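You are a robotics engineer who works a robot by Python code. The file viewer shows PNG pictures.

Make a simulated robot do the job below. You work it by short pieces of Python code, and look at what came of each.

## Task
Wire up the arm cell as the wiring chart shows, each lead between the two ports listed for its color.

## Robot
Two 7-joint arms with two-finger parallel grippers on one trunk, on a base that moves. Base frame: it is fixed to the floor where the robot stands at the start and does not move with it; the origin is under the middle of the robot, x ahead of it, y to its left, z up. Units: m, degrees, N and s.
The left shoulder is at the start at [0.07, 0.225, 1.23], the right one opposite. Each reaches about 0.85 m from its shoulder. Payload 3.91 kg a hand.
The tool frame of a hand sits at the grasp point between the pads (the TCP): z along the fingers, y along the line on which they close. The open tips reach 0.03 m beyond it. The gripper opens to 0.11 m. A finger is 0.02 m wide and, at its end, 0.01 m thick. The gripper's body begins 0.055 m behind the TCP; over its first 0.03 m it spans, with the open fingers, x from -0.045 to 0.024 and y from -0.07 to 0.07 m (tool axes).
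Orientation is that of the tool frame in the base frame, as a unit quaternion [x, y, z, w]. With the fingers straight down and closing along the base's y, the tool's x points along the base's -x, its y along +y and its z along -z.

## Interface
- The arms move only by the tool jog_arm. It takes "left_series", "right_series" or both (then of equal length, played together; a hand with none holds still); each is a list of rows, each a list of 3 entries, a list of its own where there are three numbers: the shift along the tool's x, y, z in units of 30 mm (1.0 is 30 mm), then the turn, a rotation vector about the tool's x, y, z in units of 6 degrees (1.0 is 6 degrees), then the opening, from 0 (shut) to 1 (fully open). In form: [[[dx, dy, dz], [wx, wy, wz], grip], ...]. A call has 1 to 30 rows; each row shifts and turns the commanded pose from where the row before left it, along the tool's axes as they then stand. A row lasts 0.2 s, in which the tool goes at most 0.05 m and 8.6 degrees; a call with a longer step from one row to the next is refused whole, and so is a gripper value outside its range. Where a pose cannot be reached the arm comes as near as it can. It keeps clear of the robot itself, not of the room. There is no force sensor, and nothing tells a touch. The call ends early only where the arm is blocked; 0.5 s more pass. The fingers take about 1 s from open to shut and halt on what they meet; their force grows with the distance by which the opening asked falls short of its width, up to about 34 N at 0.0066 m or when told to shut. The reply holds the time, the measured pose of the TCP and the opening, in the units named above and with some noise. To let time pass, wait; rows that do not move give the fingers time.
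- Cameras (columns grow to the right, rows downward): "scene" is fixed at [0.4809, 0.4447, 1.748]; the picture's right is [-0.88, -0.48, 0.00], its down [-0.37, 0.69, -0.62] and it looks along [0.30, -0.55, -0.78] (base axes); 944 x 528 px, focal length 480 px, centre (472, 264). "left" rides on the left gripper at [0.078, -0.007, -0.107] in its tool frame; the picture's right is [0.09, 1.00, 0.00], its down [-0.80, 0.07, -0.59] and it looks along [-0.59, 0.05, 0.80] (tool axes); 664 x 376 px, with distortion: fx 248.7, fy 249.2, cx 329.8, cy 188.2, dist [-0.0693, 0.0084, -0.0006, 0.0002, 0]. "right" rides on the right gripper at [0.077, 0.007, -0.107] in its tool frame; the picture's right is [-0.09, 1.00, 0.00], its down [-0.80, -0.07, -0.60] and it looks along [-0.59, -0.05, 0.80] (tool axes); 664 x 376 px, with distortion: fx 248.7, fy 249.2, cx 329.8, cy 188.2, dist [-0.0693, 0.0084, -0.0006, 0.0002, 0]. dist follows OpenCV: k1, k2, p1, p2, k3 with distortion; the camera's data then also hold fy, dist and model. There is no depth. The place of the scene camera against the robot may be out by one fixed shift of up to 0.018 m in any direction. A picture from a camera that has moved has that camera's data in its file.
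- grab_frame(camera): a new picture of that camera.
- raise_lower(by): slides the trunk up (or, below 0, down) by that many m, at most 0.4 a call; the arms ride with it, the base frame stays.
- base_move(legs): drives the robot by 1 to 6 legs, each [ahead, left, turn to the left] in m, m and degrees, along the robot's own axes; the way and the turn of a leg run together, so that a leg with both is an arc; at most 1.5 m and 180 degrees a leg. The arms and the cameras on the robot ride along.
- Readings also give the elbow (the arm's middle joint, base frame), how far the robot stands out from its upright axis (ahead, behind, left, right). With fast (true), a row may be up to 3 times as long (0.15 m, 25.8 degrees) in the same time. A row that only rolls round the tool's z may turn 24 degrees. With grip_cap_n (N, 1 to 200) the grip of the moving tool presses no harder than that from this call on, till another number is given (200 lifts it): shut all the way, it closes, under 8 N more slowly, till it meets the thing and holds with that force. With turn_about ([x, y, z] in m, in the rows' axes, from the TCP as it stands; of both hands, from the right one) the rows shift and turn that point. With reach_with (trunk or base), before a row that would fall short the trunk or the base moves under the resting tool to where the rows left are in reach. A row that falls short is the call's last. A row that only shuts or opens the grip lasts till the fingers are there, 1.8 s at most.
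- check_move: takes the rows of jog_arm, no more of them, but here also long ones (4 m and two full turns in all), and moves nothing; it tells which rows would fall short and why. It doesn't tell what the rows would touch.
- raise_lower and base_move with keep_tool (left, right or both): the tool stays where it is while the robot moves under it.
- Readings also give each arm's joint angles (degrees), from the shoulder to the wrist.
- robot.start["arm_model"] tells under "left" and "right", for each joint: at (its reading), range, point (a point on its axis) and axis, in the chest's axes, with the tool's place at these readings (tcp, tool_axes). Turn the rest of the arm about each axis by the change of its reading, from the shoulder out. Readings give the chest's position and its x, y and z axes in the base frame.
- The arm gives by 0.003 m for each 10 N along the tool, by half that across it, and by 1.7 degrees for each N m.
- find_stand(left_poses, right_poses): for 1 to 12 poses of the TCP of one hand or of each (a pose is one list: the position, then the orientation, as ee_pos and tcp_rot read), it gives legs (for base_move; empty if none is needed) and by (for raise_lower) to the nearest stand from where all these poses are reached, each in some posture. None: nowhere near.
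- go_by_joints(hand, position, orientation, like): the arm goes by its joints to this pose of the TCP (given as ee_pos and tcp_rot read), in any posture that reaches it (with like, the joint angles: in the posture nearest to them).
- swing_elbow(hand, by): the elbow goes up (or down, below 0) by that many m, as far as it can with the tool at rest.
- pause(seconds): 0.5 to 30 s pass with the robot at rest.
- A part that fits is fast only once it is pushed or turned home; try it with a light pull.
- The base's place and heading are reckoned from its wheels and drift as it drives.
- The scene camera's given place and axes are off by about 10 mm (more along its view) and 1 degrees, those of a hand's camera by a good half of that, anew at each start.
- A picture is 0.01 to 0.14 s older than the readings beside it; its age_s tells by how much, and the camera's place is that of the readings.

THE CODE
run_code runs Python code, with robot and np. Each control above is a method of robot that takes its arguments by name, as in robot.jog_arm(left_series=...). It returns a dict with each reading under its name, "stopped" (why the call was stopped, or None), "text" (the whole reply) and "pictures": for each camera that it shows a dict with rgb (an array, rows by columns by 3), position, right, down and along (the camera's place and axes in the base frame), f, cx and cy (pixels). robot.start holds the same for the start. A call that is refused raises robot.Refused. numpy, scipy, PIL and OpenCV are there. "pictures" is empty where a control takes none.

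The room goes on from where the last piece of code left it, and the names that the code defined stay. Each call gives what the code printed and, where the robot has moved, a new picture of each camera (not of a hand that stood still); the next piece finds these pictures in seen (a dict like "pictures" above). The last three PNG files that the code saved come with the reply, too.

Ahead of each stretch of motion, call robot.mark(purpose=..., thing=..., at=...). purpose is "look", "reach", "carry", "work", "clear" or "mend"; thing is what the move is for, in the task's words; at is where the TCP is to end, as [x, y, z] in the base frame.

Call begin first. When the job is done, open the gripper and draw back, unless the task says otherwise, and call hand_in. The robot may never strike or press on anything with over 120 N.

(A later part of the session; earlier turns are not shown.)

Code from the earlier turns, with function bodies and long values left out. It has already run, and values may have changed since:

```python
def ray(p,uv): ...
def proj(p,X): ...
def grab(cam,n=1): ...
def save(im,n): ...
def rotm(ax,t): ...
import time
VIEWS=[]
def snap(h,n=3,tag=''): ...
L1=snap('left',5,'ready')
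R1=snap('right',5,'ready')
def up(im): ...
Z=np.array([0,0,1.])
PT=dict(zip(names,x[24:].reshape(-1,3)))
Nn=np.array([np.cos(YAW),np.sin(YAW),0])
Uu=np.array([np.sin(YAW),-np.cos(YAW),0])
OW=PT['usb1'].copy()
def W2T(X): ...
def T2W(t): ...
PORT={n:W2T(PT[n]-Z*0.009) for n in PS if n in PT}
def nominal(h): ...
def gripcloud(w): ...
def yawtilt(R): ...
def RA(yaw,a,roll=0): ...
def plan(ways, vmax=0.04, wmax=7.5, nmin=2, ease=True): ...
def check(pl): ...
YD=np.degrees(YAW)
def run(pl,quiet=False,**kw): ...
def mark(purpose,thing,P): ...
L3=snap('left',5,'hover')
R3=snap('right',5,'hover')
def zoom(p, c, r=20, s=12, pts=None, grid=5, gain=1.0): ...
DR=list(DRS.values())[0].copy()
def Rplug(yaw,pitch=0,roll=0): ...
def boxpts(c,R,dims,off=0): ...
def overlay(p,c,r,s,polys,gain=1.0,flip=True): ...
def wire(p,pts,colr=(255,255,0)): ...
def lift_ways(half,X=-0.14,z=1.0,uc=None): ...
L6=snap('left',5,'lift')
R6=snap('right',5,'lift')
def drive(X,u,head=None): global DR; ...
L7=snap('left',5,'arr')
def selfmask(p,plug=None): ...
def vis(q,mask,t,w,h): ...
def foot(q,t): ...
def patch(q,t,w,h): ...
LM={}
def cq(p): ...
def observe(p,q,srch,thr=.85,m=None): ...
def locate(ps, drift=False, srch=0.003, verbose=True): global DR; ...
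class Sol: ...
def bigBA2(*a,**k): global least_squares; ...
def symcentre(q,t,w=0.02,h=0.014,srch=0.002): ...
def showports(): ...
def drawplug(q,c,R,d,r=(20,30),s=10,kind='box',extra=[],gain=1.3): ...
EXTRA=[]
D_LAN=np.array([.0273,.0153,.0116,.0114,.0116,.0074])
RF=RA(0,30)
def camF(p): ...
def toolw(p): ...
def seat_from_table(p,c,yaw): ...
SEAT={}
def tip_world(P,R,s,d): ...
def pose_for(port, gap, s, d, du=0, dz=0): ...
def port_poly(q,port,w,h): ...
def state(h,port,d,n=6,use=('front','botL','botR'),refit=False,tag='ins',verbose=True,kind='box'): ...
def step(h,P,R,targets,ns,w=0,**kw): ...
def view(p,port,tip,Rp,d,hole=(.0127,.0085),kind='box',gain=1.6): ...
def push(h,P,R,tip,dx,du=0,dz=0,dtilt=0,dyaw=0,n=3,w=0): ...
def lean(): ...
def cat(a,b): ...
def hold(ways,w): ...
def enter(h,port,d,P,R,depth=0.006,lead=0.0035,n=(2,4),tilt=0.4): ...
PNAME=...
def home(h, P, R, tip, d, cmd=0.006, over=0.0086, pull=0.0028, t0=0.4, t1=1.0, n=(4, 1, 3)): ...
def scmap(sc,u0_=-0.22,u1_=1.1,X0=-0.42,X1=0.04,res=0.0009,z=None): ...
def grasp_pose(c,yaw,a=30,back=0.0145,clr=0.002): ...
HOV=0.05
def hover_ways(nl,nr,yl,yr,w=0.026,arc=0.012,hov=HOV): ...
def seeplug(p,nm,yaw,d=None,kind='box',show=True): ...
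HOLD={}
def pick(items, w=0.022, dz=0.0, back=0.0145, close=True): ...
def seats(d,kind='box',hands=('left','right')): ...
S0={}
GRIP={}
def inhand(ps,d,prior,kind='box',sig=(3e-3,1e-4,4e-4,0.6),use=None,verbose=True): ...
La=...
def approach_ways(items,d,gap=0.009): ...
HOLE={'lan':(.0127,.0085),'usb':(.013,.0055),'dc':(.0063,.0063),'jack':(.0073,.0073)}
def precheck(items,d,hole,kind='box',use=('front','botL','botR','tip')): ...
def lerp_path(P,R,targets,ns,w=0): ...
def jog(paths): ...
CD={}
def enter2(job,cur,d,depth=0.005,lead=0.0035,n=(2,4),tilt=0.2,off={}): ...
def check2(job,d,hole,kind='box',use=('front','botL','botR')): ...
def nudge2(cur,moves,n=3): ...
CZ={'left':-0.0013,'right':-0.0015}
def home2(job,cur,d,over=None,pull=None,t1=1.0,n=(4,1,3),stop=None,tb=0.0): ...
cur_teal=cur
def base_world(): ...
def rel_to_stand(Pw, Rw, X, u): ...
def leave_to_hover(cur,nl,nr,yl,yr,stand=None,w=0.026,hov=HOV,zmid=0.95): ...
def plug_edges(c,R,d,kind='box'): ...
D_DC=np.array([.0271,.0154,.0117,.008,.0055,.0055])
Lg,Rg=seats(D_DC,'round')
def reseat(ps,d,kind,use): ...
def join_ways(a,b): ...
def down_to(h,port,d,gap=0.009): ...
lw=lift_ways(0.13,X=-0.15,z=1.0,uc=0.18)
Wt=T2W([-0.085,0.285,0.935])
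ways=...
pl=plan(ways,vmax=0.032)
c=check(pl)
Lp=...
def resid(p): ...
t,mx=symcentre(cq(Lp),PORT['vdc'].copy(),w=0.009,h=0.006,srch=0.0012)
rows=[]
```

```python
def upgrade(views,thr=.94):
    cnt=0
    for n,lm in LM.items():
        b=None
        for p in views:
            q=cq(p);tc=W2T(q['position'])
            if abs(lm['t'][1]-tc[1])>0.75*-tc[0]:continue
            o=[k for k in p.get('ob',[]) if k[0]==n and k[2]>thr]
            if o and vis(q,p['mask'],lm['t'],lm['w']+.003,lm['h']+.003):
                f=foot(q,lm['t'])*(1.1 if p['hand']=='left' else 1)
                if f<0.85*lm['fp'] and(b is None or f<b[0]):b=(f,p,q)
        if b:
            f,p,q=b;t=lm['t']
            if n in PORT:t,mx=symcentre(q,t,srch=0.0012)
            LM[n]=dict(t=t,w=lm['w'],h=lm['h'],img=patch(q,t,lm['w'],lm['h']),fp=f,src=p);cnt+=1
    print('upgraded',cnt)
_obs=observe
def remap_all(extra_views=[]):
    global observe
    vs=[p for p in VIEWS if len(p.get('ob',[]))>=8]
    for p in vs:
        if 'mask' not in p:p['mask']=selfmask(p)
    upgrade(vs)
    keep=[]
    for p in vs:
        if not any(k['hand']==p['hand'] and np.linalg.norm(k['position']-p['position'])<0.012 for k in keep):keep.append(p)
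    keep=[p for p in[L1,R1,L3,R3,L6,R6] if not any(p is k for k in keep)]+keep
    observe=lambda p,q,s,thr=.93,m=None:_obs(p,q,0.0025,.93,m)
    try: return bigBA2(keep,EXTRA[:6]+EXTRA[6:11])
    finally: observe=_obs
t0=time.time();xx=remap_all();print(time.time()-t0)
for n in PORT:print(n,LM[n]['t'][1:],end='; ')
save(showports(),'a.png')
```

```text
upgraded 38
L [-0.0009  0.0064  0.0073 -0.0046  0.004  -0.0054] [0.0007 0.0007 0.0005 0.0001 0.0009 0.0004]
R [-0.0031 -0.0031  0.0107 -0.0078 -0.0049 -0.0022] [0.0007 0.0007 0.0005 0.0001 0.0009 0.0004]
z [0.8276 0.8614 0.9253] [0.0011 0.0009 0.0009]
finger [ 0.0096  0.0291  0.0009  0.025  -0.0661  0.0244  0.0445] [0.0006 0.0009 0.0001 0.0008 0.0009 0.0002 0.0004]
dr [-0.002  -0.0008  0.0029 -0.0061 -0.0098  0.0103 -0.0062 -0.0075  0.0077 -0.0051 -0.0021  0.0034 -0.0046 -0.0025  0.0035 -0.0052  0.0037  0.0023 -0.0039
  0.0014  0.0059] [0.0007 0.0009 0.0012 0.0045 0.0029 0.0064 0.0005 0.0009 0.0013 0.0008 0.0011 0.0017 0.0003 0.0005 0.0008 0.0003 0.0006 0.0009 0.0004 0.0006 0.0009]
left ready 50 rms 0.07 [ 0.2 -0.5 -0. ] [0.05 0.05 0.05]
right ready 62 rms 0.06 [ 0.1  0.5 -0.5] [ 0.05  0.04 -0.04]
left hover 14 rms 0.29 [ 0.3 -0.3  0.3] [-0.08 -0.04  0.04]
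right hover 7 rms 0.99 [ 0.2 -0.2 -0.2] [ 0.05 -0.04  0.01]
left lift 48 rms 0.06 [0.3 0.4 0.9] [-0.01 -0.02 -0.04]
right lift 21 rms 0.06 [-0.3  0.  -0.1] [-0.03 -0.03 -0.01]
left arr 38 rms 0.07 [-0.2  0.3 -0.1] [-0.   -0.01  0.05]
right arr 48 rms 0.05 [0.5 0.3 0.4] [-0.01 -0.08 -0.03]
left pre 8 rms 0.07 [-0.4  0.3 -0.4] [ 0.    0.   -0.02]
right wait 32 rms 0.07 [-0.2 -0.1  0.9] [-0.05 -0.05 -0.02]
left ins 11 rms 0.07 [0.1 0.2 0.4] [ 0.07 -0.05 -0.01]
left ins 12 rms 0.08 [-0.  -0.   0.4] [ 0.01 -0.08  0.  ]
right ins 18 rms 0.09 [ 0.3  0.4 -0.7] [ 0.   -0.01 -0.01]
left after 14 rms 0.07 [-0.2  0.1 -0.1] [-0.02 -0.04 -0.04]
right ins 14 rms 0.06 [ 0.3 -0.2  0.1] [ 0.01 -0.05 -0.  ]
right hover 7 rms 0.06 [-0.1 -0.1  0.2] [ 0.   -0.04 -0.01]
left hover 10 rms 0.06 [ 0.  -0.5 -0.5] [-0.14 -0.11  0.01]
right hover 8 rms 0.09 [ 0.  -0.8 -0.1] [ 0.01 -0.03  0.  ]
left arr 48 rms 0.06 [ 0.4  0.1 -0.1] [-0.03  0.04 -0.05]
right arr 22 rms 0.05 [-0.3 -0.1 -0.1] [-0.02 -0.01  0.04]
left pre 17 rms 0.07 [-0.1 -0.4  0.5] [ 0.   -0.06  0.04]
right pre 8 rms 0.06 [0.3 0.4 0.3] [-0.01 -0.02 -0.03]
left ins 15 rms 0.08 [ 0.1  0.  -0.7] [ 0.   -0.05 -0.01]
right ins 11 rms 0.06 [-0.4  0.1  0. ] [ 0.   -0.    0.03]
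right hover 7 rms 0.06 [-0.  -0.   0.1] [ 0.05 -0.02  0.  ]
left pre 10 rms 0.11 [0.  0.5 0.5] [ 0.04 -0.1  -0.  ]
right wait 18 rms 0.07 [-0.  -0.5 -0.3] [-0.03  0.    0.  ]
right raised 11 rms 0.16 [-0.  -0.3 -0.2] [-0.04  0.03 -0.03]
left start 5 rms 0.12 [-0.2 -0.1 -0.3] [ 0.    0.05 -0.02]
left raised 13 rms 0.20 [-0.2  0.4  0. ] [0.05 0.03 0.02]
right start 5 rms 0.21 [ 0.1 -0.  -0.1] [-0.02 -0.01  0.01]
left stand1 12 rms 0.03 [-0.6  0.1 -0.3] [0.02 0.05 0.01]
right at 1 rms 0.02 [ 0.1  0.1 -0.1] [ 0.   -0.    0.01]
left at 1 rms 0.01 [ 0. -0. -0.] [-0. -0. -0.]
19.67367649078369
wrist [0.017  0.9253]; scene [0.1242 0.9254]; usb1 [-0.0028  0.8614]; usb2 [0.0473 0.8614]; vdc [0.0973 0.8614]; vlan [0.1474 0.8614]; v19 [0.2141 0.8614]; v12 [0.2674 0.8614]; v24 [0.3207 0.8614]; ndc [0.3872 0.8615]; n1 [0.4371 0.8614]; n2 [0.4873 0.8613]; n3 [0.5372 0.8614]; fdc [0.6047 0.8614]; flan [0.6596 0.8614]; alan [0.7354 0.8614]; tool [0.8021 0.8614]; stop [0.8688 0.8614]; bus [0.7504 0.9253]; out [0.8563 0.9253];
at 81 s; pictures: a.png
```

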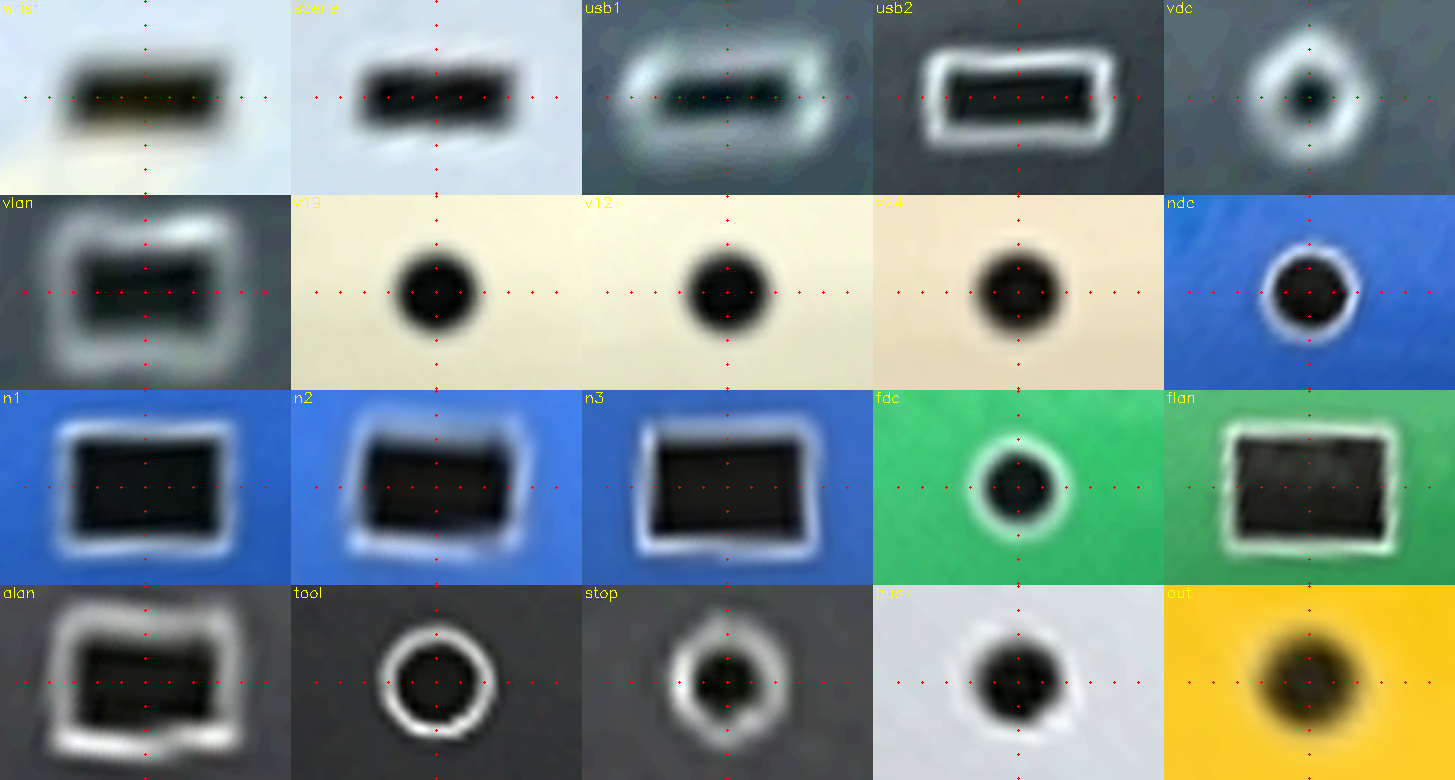

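```python
NOMF={h:nominal(h) for h in('left','right')};print(NOMF['left'][0],NOMF['right'][0])
def nominal(h): return NOMF[h]
YOFF={'left':0.,'right':0.}
grips=[v for v in VIEWS if v['tag']=='grip']
for p in grips[:4]:
    inhand([p],D_LAN,[0.0145,0,-0.027,0],sig=(2e-3,1e-3,4e-4,0.3),use=('front','tip','botL','botR','tipL') if p['hand']=='left' else('front','tip','botL','botR','tipL','tipR'))
ins=[v for v in VIEWS if v['tag']=='ins']
DRsave=DR.copy()
for p,port,g in((ins[4],'vlan',grips[0]),(ins[7],'n2',grips[1]),(cur_teal['left'][0],'n3',grips[2]),(cur_teal['right'][0],'alan',grips[3])):
    DR=[v for v in(L7,La) if np.allclose(v['base'][:2],p['base'][:2],atol=.003)][0]['dr'].copy();locate([p])
    P,R=toolw(p);Fw=R@RF.T;print(port,'port axis in the hand: x(face),y,z mm',Fw.T@(T2W(PORT[port]+[-0.0137,0,0])-P)*1000,'tilt',yawtilt(R)[1])
DR=DRsave
```

```text
[ 0.0775 -0.0065 -0.1069] [ 0.0772  0.0067 -0.1068]
seat mm [ 14.59  -0.31 -26.85] pitch 0.10 [('front', -0.2), ('botL', 0.23), ('botR', 0.0), ('tip', -0.01), ('tipL', -0.03)]
seat mm [ 15.74  -0.06 -27.02] pitch -0.10 [('front', -0.53), ('botL', -0.11), ('botR', 0.08), ('tip', 0.08), ('tipL', -0.4), ('tipR', 0.39)]
seat mm [ 14.52  -0.02 -26.85] pitch 0.20 [('front', 0.26), ('botL', 0.18), ('botR', -0.02), ('tip', -0.13), ('tipL', -0.0)]
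seat mm [ 14.44  -0.01 -27.1 ] pitch -0.09 [('front', -0.36), ('botL', 0.25), ('botR', -0.25), ('tip', 0.07), ('tipL', -0.44), ('tipR', 0.44)]
loc left 12 rms px 0.08 nudge mm [0.  0.  0.3] deg [ 0.06 -0.04 -0.01] DR 
vlan port axis in the hand: x(face),y,z mm [ 15.2988  -0.1031 -27.1672] tilt 29.943541408839526
loc right 16 rms px 0.08 nudge mm [ 0.3 -0.2  0.1] deg [ 0.02 -0.06  0.01] DR 
n2 port axis in the hand: x(face),y,z mm [ 16.1495  -0.424  -26.9601] tilt 29.867957158925297
loc left 14 rms px 0.09 nudge mm [ 0.1 -0.3  0.4] deg [ 0.02 -0.06 -0.04] DR 
n3 port axis in the hand: x(face),y,z mm [ 15.9895   0.4626 -27.3614] tilt 29.675103366248333
loc right 14 rms px 0.08 nudge mm [ 0.1 -0.1  0.2] deg [-0.08 -0.04 -0.  ] DR 
alan port axis in the hand: x(face),y,z mm [ 15.478   -0.378  -27.9174] tilt 29.869775327886778
at 81 s; pictures: none, as the robot has not moved
```

```python
ZP=0.8269
def reseat(ps,d,kind,use,sx=1.5e-3):
    for p in ps:
        h=p['hand'];c,yaw=HOLD[h];s0=seat_from_table(p,np.r_[c[:2],ZP],yaw)
        SEAT[h]=inhand([p],d,s0,kind=kind,use=use,sig=(sx,1e-4,3e-4,0.3));S0[h]=SEAT[h].copy()
BODYE=('front','botL','botR')
reseat([Lg,Rg],D_DC,'round',BODYE)
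def enter2(job,cur,d,depth=0.005,lead=0.0035,n=(2,4),tilt=0.2,off={},sink=0.0003):
    paths={}
    for h,port in job.items():
        p,P,R,tip,Rp=cur[h];du,dz=off.get(h,(0,0))
        G,RG=pose_for(port,-depth,SEAT[h],d,du,dz-sink);tp=T2W(PORT[port]+[depth,0,0]);Rr=rotm(Uu,np.radians(tilt))
        paths[h]=lerp_path(P,R,[pose_for(port,lead,SEAT[h],d,du,dz),(tp+Rr@(G-tp),Rr@RG)],n);CD[h]=(depth,tilt);CZ[h]=-sink
    mark('work','plug into '+' and '.join(PNAME[k] for k in job.values()),pose_for(port,-d[3],SEAT[h],d)[0])
    return jog(paths)
def precheck(items,d,hole,kind='box',use=('front','botL','botR','tip'),refit=True,gain=1.6):
    out={};T=[]
    for h,port in items.items():
        p=snap(h,6,'pre');locate([p])
        s=inhand([p],d,S0[h],use=use,kind=kind,sig=(6e-4,1e-4,2e-4,0.3))
        if refit:SEAT[h]=s
        P,R=toolw(p);tip,Rp=tip_world(P,R,SEAT[h],d)
        print(h,port,'tip-port mm',((W2T(tip)-PORT[port])*1000).round(2),'yaw,tilt,roll',(np.array(yawtilt(R))-[YD,30,0]).round(2),'seat change',((s-S0[h])*[1e3,1e3,1e3,1]).round(2))
        out[h]=(p,P,R,tip,Rp);T.append(view(p,port,tip,Rp,d,HOLE[hole],kind,gain))
    save(np.hstack(T),'pre.png');print('lean',lean());return out
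JOB={'left':'vdc'}
cur=precheck(JOB,D_DC,'dc','round',BODYE,refit=False,gain=2.2)
r=enter2(JOB,cur,D_DC,depth=0.004);cur=check2(JOB,D_DC,'dc','round')
```

```text
seat mm [ 13.53  -0.   -26.63] pitch 0.15 [('front', -0.21), ('botL', -0.05), ('botR', 0.15)]
seat mm [ 16.04  -0.   -26.71] pitch 0.07 [('front', -0.14), ('botL', 0.32), ('botR', -0.08)]
loc left 11 rms px 0.11 nudge mm [0.1 0.5 0.6] deg [ 0.03 -0.07  0.  ] DR 
seat mm [ 13.51   0.   -26.63] pitch 0.15 [('botL', -0.01), ('botR', 0.02)]
left vdc tip-port mm [-9.51 -0.08 -0.49] yaw,tilt,roll [0.02 0.17 0.2 ] seat change [-0.02  0.   -0.    0.  ]
lean 3.8
left vdc tip-port mm [0.98 0.32 0.16] cmd 4.0 yaw,tilt,roll [-0.11 -0.64  0.04] seat change mm [-1.91 -0.11] pitch 0.1 lm 10
lean 2.9 t 82.0
at 82 s; pictures: scene, left, pre.png, a.png
```

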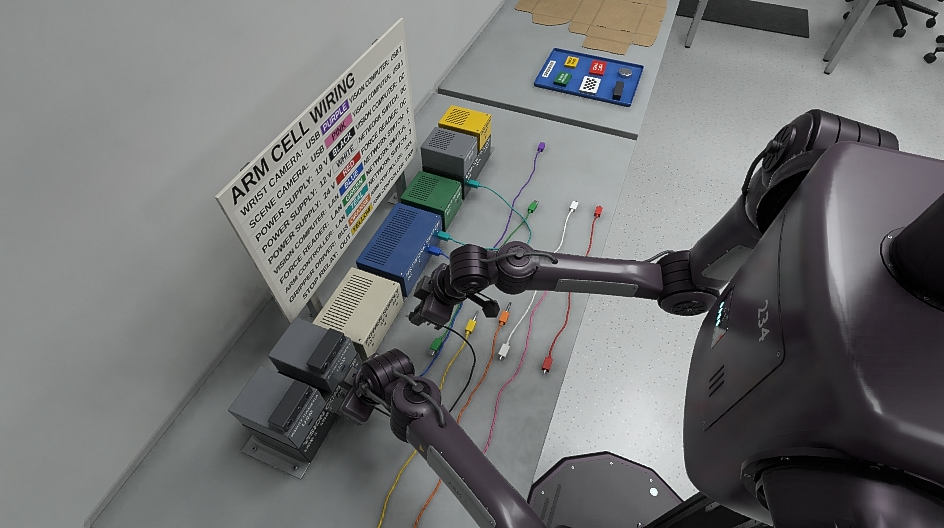

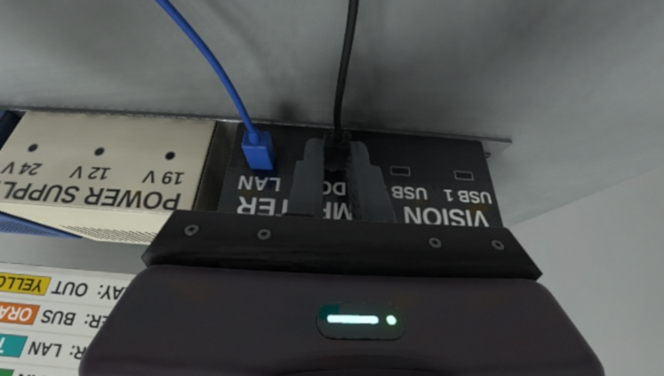

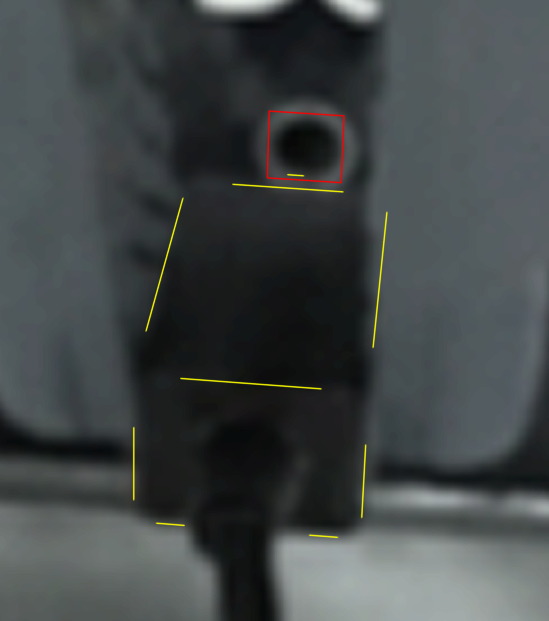

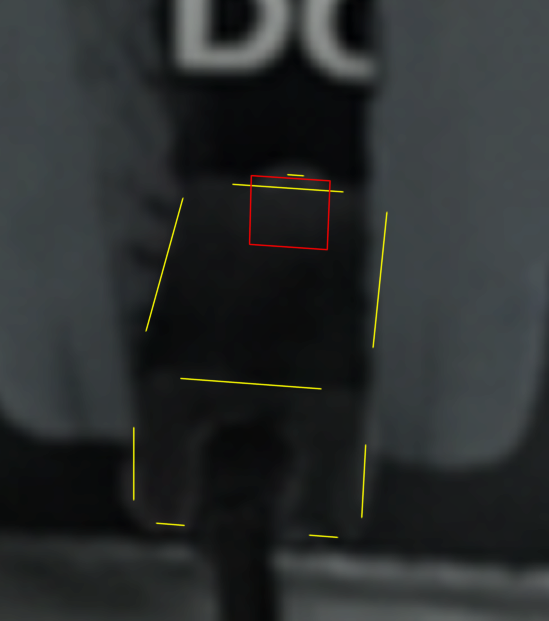

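```python
def nudge2(cur,moves,n=3):
    paths={}
    for h,(dx,du,dz,dt) in moves.items():
        p,P,R,tip,Rp=cur[h];Rr=rotm(Uu,np.radians(dt));paths[h]=lerp_path(P,R,[(tip+Rr@(P-tip)+Nn*dx+Uu*du+Z*dz,Rr@R)],[n]);CD[h]=(CD[h][0]+dx,CD[h][1]+dt);CZ[h]+=dz
    return jog(paths)
r=nudge2(cur,{'left':(0.004,-0.0002,-0.0007,0.7)},n=2);cur=check2(JOB,D_DC,'dc','round')
p=cur['left'][0];save(np.hstack([up(zoom(v,(336,152),(22,28),10,grid=0,gain=g)) for v,g in((Lp,3),(p,4))]),'b.png')
```

```text
left vdc tip-port mm [3.2  0.26 0.13] cmd 8.0 yaw,tilt,roll [-0.51  0.14 -0.3 ] seat change mm [-0.43  0.15] pitch 1.0 lm 10
lean 1.7 t 82.7
at 83 s; pictures: scene, a.png, b.png
```

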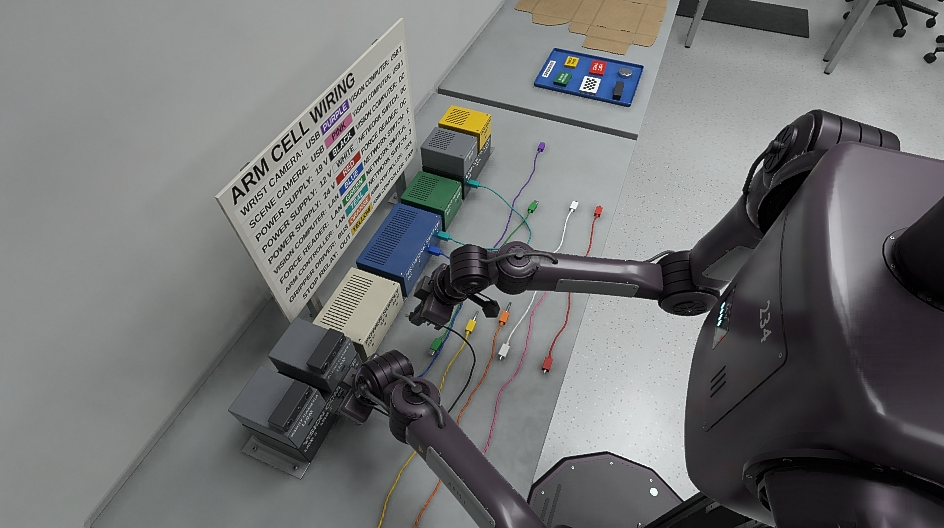

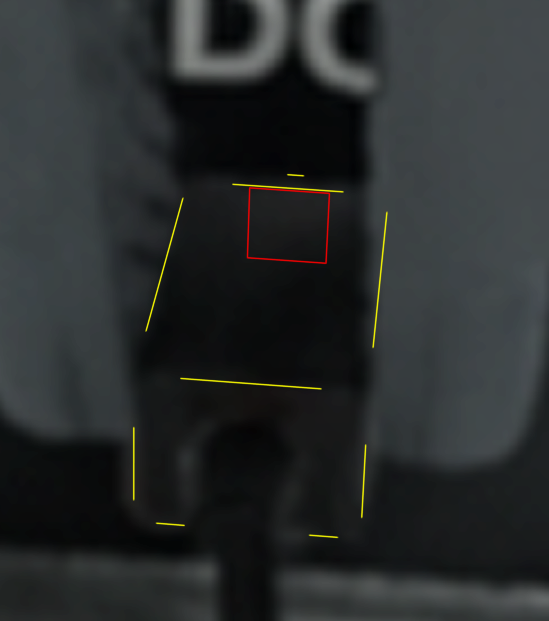

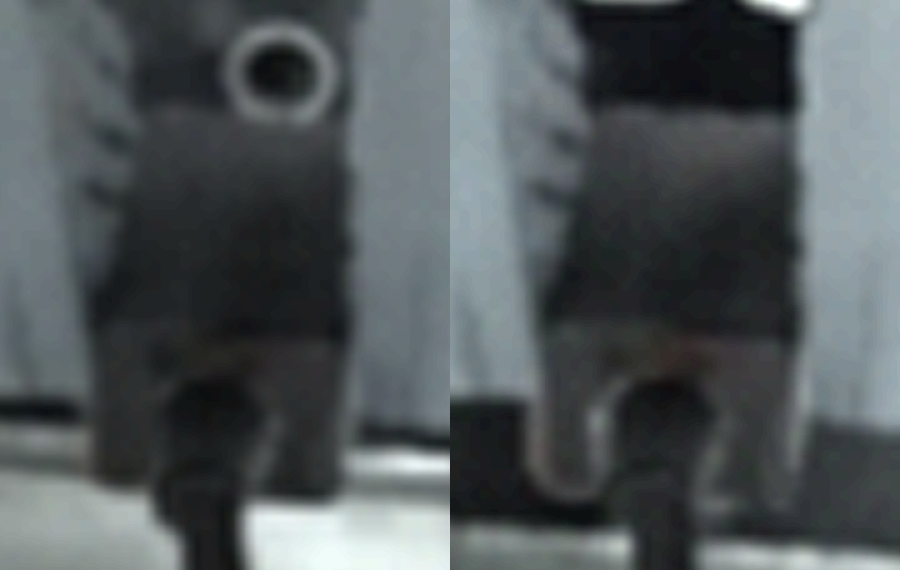

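```python
r=home2(JOB,cur,D_DC,over=0.009,t1=1.2,tb=0.2);cur=check2(JOB,D_DC,'dc','round')
```

```text
left vdc tip-port mm [7.48 0.31 0.18] cmd 5.2 yaw,tilt,roll [-0.28 -0.32 -0.2 ] seat change mm [-0.54  0.13] pitch 0.9 lm 10
lean 4.7 t 84.7
at 85 s; pictures: scene, left, a.png
```

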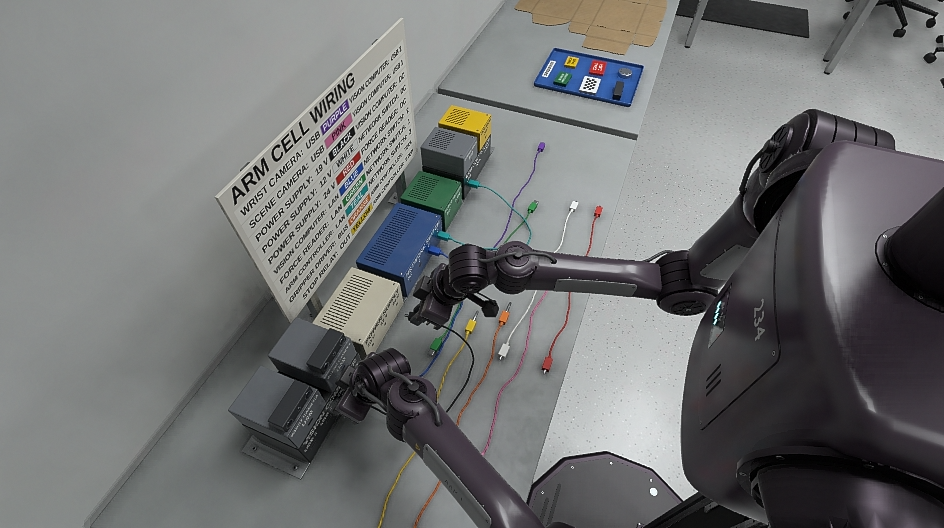

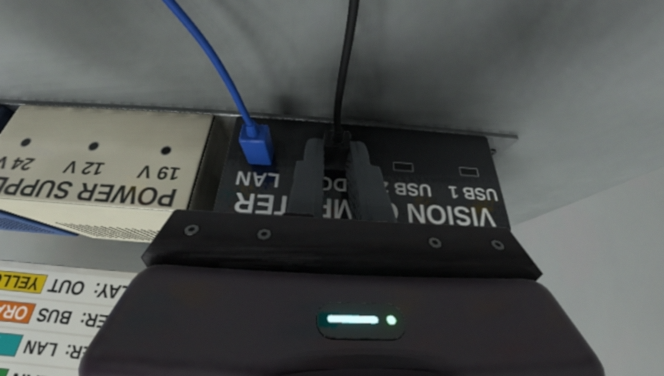

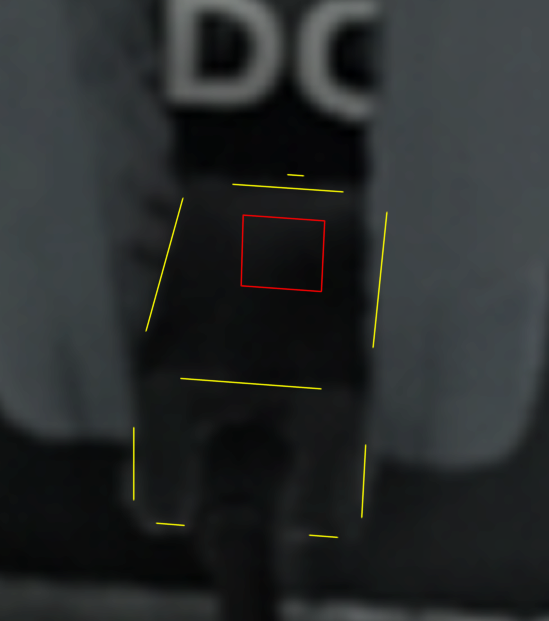

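```python
def handover(cur,h_free,target_free,h_next,port,d,gap=0.010,w=0.026,via=None):
    # h_free lets go and leaves for target_free=(P,R); h_next goes before its port
    p,P,R,tip,Rp=cur[h_free];P=P-Nn*0.0028;up1=P+Z*0.033-Nn*0.02;H,RG=target_free
    mid=(up1+H)/2;mid[2]=max(0.955,mid[2]+.01)
    if via is not None:mid=via
    pn=snap(h_next,5,'wait');locate([pn]);Pn,Rn=toolw(pn);dn=down_to(h_next,port,d,gap)
    ways={h_free:[(P,R,w),(up1,R,w),(mid,RA((yawtilt(R)[0]+yawtilt(RG)[0])/2,30),w),(H,RG,w)],
          h_next:[(Pn,Rn,0),(Pn*.97+dn[0][0]*.03,Rn,0)]+dn}
    return cat({h_free:[(P,R,0),(P,R,w)],h_next:[(Pn,Rn,0)]*2},plan(ways,vmax=0.035))
def hover_pose(nm,yaw,stand=None,hov=HOV):
    G,RG=grasp_pose(PT[nm],yaw);H=G+Z*hov
    return rel_to_stand(H,RG,*stand) if stand else (H,RG)
def mindist(pl):
    if len(pl)<2:return
    from scipy.spatial.distance import cdist
    print('hands apart >= %.3f'%min(cdist(gripcloud(a[2])@a[1].T+a[0],gripcloud(b[2])@b[1].T+b[0]).min() for a,b in zip(pl['left'],pl['right'])))
NEXT=(-0.65,0.30)
pl=handover(cur,'left',hover_pose('pinkL',YD+90,NEXT),'right','v19',D_DC);c=check(pl);mindist(pl)
mark('carry','black lead to POWER SUPPLY 19 V',pose_for('v19',-0.008,SEAT['right'],D_DC)[0])
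if 'every row' in c['text']:
    r=run(pl);JOB={'right':'v19'};cur=precheck(JOB,D_DC,'dc','round',BODYE)
```

```text
loc right 18 rms px 0.07 nudge mm [-0.8 -0.1  0.3] deg [-0.04 -0.02 -0.02] DR 
left 18 rows; clearance boxes 0.0066 table 0.0348
right 18 rows; clearance boxes 0.0239 table 0.0346
every row is in reach
hands apart >= 0.018
left T [-0.286  -0.0443  0.905 ] err mm [-0.8 -2.2  1.6] ypr [96.88 29.8  -0.03] w 0.0256 q [20.7, 33.4, -73.3, 99.0, 55.4, -111.3, 98.3]
right T [-0.0488  0.212   0.8871] err mm [-1.3 -2.1 -1. ] ypr [ 6.88 29.67 -0.27] w 0.015 q [20.3, 1.0, -34.2, 67.0, 9.0, -58.4, 26.3]
loc right 19 rms px 0.11 nudge mm [ 0.2  0.1 -0.5] deg [ 0.02 -0.01  0.06] DR 
seat mm [ 15.88   0.   -26.73] pitch 0.11 [('front', -0.06), ('botL', 0.41), ('botR', -0.17)]
right v19 tip-port mm [-11.34  -2.03  -1.64] yaw,tilt,roll [-0.24 -0.31 -0.25] seat change [-0.16  0.   -0.02  0.04]
lean 3.5
at 90 s; pictures: scene, right, left, pre.png
```

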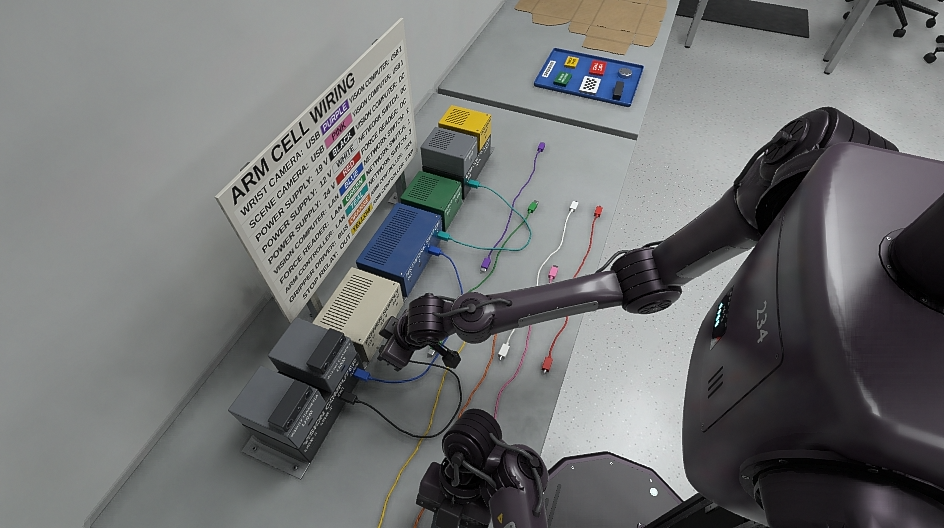

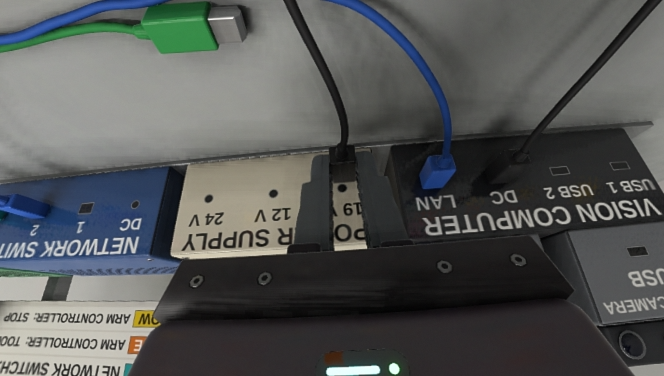

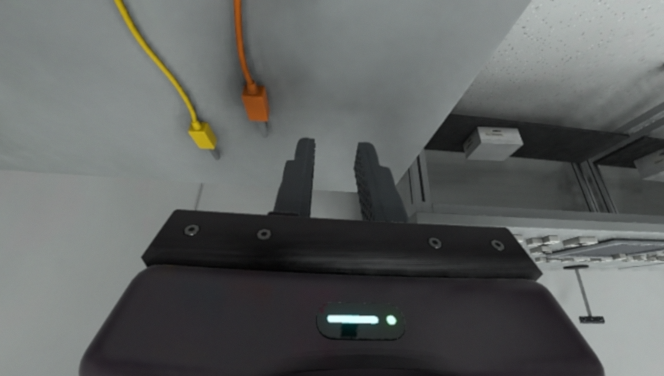

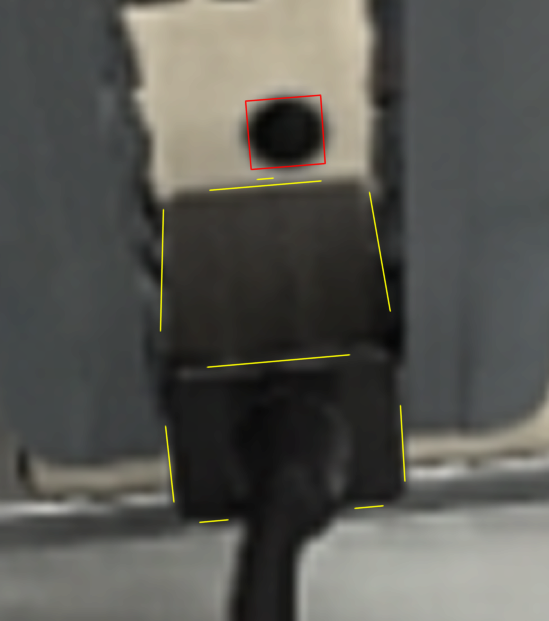

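```python
r=enter2(JOB,cur,D_DC,depth=0.007,tilt=0.6,sink=0.0007,lead=0.004,n=(2,4));cur=check2(JOB,D_DC,'dc','round')
if (W2T(cur['right'][3])-PORT['v19'])[0]>0.0015:
    r=home2(JOB,cur,D_DC,over=0.009,t1=1.2,tb=0.1);cur=check2(JOB,D_DC,'dc','round')
```

```text
right v19 tip-port mm [ 2.7  -0.01  0.32] cmd 7.0 yaw,tilt,roll [ 0.16 -0.02 -0.16] seat change mm [-0.1   0.04] pitch 0.2 lm 19
lean 1.3 t 91.4
right v19 tip-port mm [7.31 0.01 0.35] cmd 5.2 yaw,tilt,roll [ 0.1  -0.03 -0.11] seat change mm [-0.08  0.05] pitch 0.2 lm 18
lean 4.0 t 93.4
at 93 s; pictures: scene, right, a.png
```

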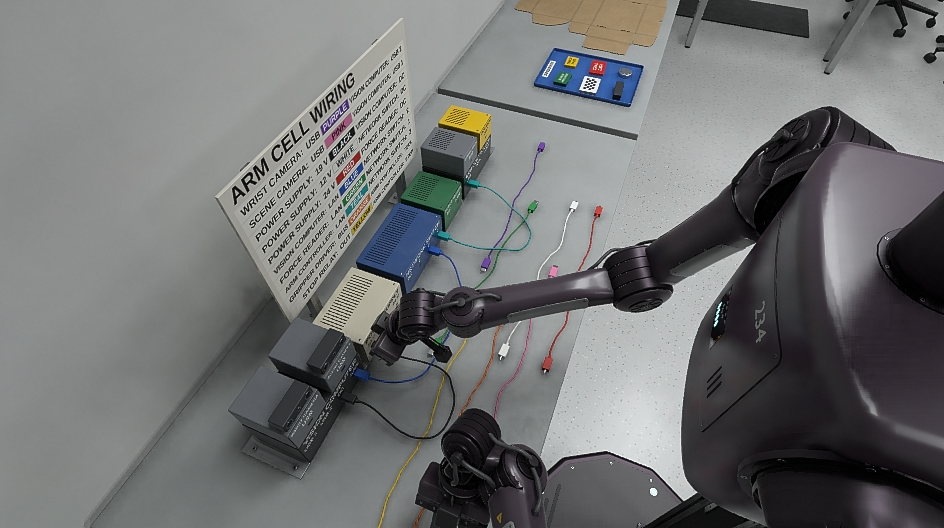

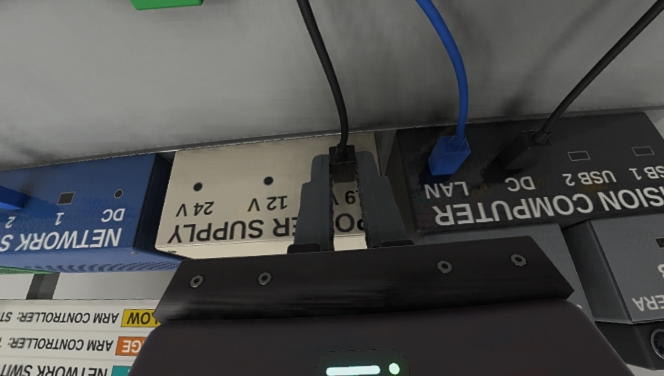

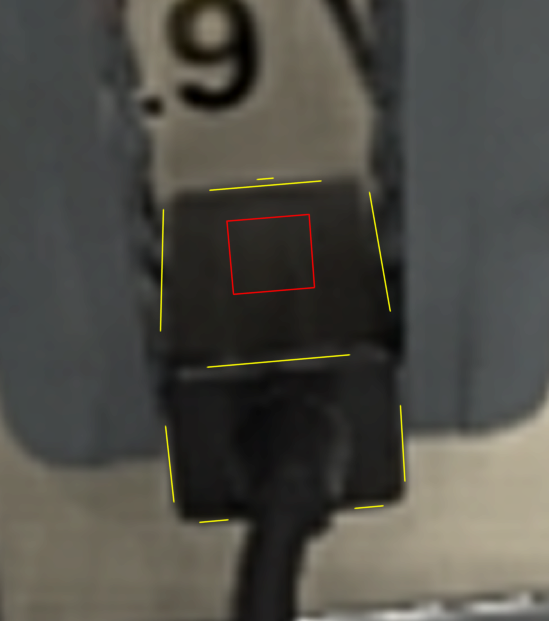

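```python
def leave_one(cur,h,target,w=0.026,zmid=0.955):
    p,P,R,tip,Rp=cur[h];P=P-Nn*0.0028;up1=P+Z*0.033-Nn*0.02;H,RG=target;mid=(up1+H)/2;mid[2]=max(zmid,mid[2]+.01)
    return cat({h:[(P,R,0),(P,R,w)]},plan({h:[(P,R,w),(up1,R,w),(mid,RA((yawtilt(R)[0]+yawtilt(RG)[0])/2,30),w),(H,RG,w)]},vmax=0.035))
pl=leave_one(cur,'right',hover_pose('pinkR',YD-90,NEXT));c=check(pl)
mark('clear','black plug',pl['right'][-1][0])
D_USB=np.array([.0273,.0153,.0116,.009,.012,.0045])
if 'every row' in c['text']:
    r=run(pl);mark('reach','pink lead plugs',grasp_pose(PT['pinkL'],YD+90)[0]);drive(*NEXT)
    Lh=snap('left',6,'hover');Rh=snap('right',6,'hover');locate([Lh,Rh],drift=True,srch=0.012)
    cl,yl,A=seeplug(Lh,'pinkL',YD+90,D_USB);cr,yr,B=seeplug(Rh,'pinkR',YD-90,D_USB);save(np.hstack([A,B]),'a.png');save(scmap(grab('scene',3)),'b.png')
```

```text
right 18 rows; clearance boxes 0.0092 table 0.0349
every row is in reach
right T [-0.2915  0.4003  0.9043] err mm [-0.6  1.7  0.9] ypr [-82.9   29.71  -0.23] w 0.0257 q [19.9, 37.3, -73.5, 99.8, 64.6, -110.3, 89.3]
base None [0.2635, -0.0311, 6.6] [-0.6453  0.3047  0.    ]
loc left 3 rms px 0.04 nudge mm [-0.1  0.  -0.3] deg [-0.02  0.02  0.01] DR [-0.0043 -0.0048  0.0091]
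loc right 8 rms px 0.07 nudge mm [ 0.1 -0.   0.1] deg [ 0.05 -0.04 -0.01] DR [-0.0043 -0.0048  0.0091]
pinkL sil [-0.2838  0.0843  0.8269] 87.7 0.5 edges [-0.2834  0.085   0.8269] 90.2 rms 0.52 7
pinkR sil [-0.289   0.5567  0.8269] -90.8 0.5 edges [-0.2891  0.5563  0.8269] -90.2 rms 0.29 10
at 100 s; pictures: scene, right, left, a.png, b.png
```

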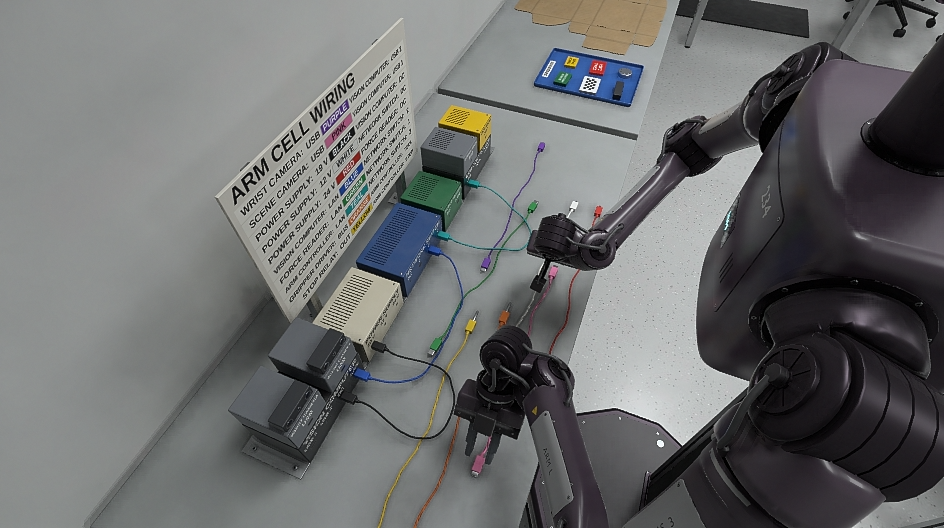

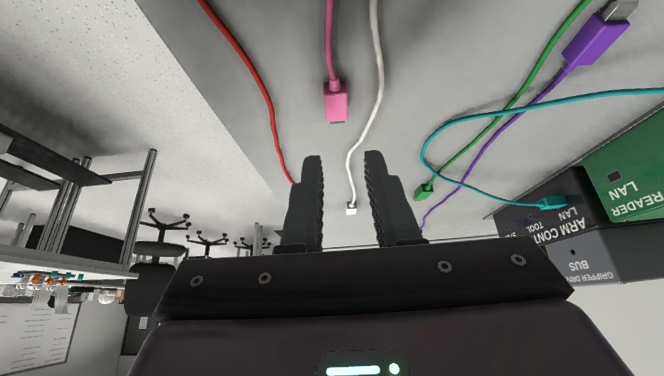

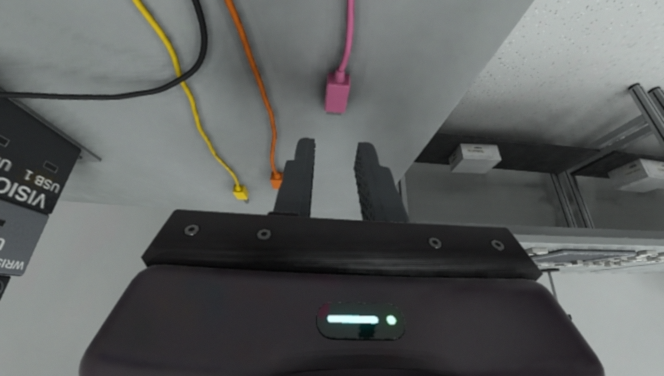

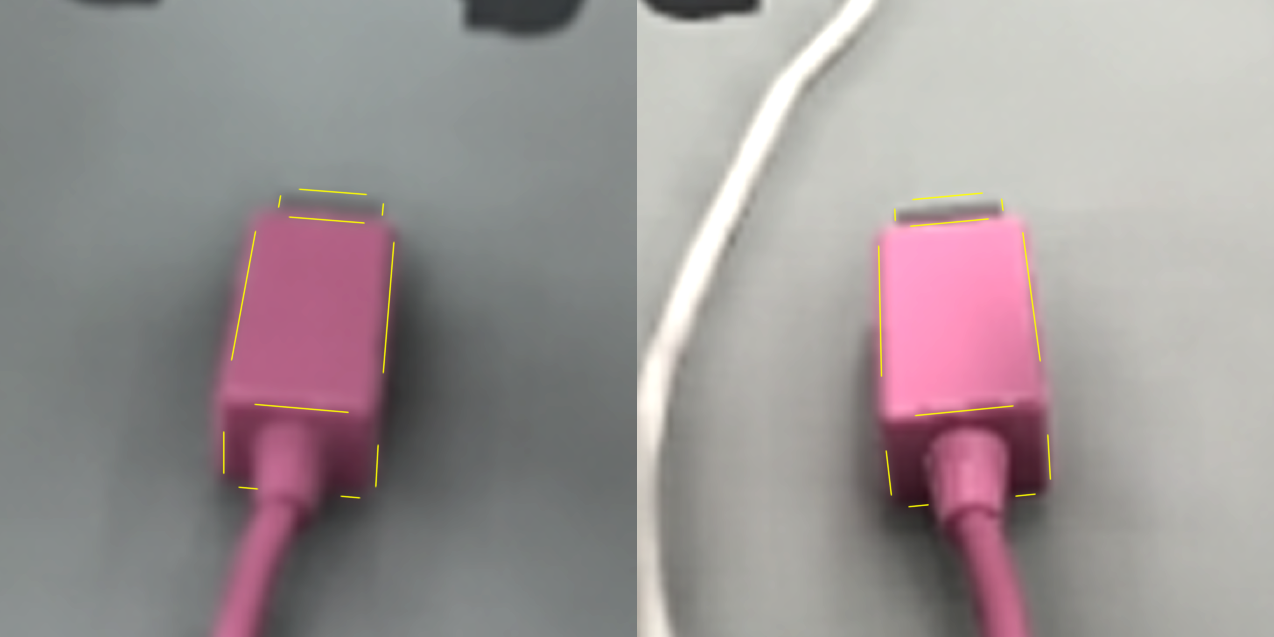

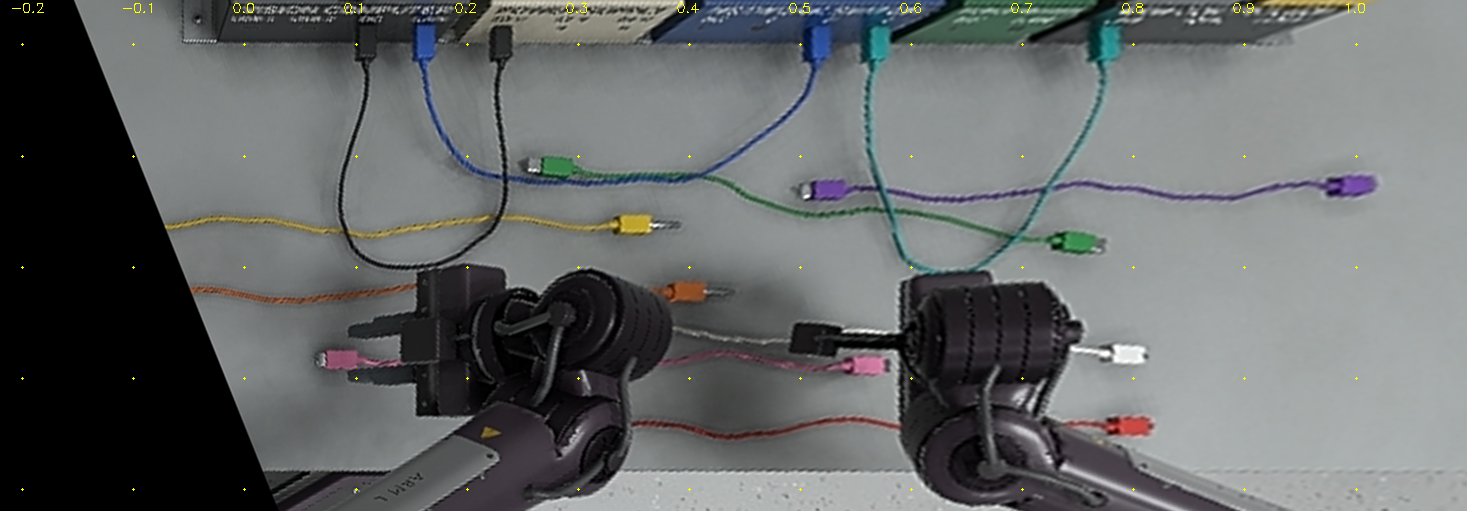

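```python
D_USB=np.array([.0273,.0153,.0116,.0075,.012,.0045])
cl,yl,A=seeplug(Lh,'pinkL',YD+90,D_USB,'none');cr,yr,B=seeplug(Rh,'pinkR',YD-90,D_USB,'none')
r=pick({'left':(Lh,cl,yl),'right':(Rh,cr,yr)},w=0.023,dz=0.0003)
def seats(d,kind='none',use=BODYE,hands=('left','right'),gain=1.3):
    ps=[snap(h,6,'grip') for h in hands];locate(ps);T=[]
    for p in ps:
        h=p['hand'];c,yaw=HOLD[h];s0=seat_from_table(p,c,yaw);print(h,'from table',(s0[:3]*1000).round(2),round(s0[3],2))
        SEAT[h]=inhand([p],d,s0,kind=kind,use=use,sig=(1.2e-3,1e-4,4e-4,0.3));S0[h]=SEAT[h].copy();GRIP[h]=p
        T.append(drawplug(camF(p),SEAT[h][:3],Rplug(0,SEAT[h][3]),d,(30,34),9,kind=kind,gain=gain))
    save(np.hstack(T),'a.png');return ps
Lg,Rg=seats(D_USB)
```

```text
pinkL sil [-0.2838  0.0843  0.8269] 87.7 0.5 edges [-0.2839  0.0849  0.8269] 92.8 rms 0.31 6
pinkR sil [-0.289   0.5567  0.8269] -90.8 0.5 edges [-0.2892  0.5563  0.8269] -90.9 rms 0.30 8
left T [-0.2832  0.0979  0.854 ] err mm [ 0.6 -1.4  0.3] ypr [97.44 29.91  0.14] w 0.0145 q [14.5, 26.6, -67.5, 88.0, 56.8, -101.9, 93.7]
right T [-0.2885  0.5408  0.855 ] err mm [ 0.5 -1.   1.3] ypr [-83.58  30.1   -0.04] w 0.0151 q [13.5, 29.8, -67.3, 89.0, 66.7, -101.6, 84.6]
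loc left 0 rms px 0.00 nudge mm [0. 0. 0.] deg [0. 0. 0.] DR 
loc right 3 rms px 0.04 nudge mm [-0.1 -0.1  0. ] deg [-0.02 -0.01 -0.01] DR 
left from table [ 13.13   0.56 -27.12] 0.09
seat mm [ 11.44   0.   -27.27] pitch 0.11 [('botL', 0.08)]
right from table [ 15.38  -0.37 -28.18] -0.11
seat mm [ 15.71   0.   -28.  ] pitch -0.05 [('front', -0.18), ('botL', 0.25), ('botR', -0.09)]
at 102 s; pictures: scene, right, left, a.png
```

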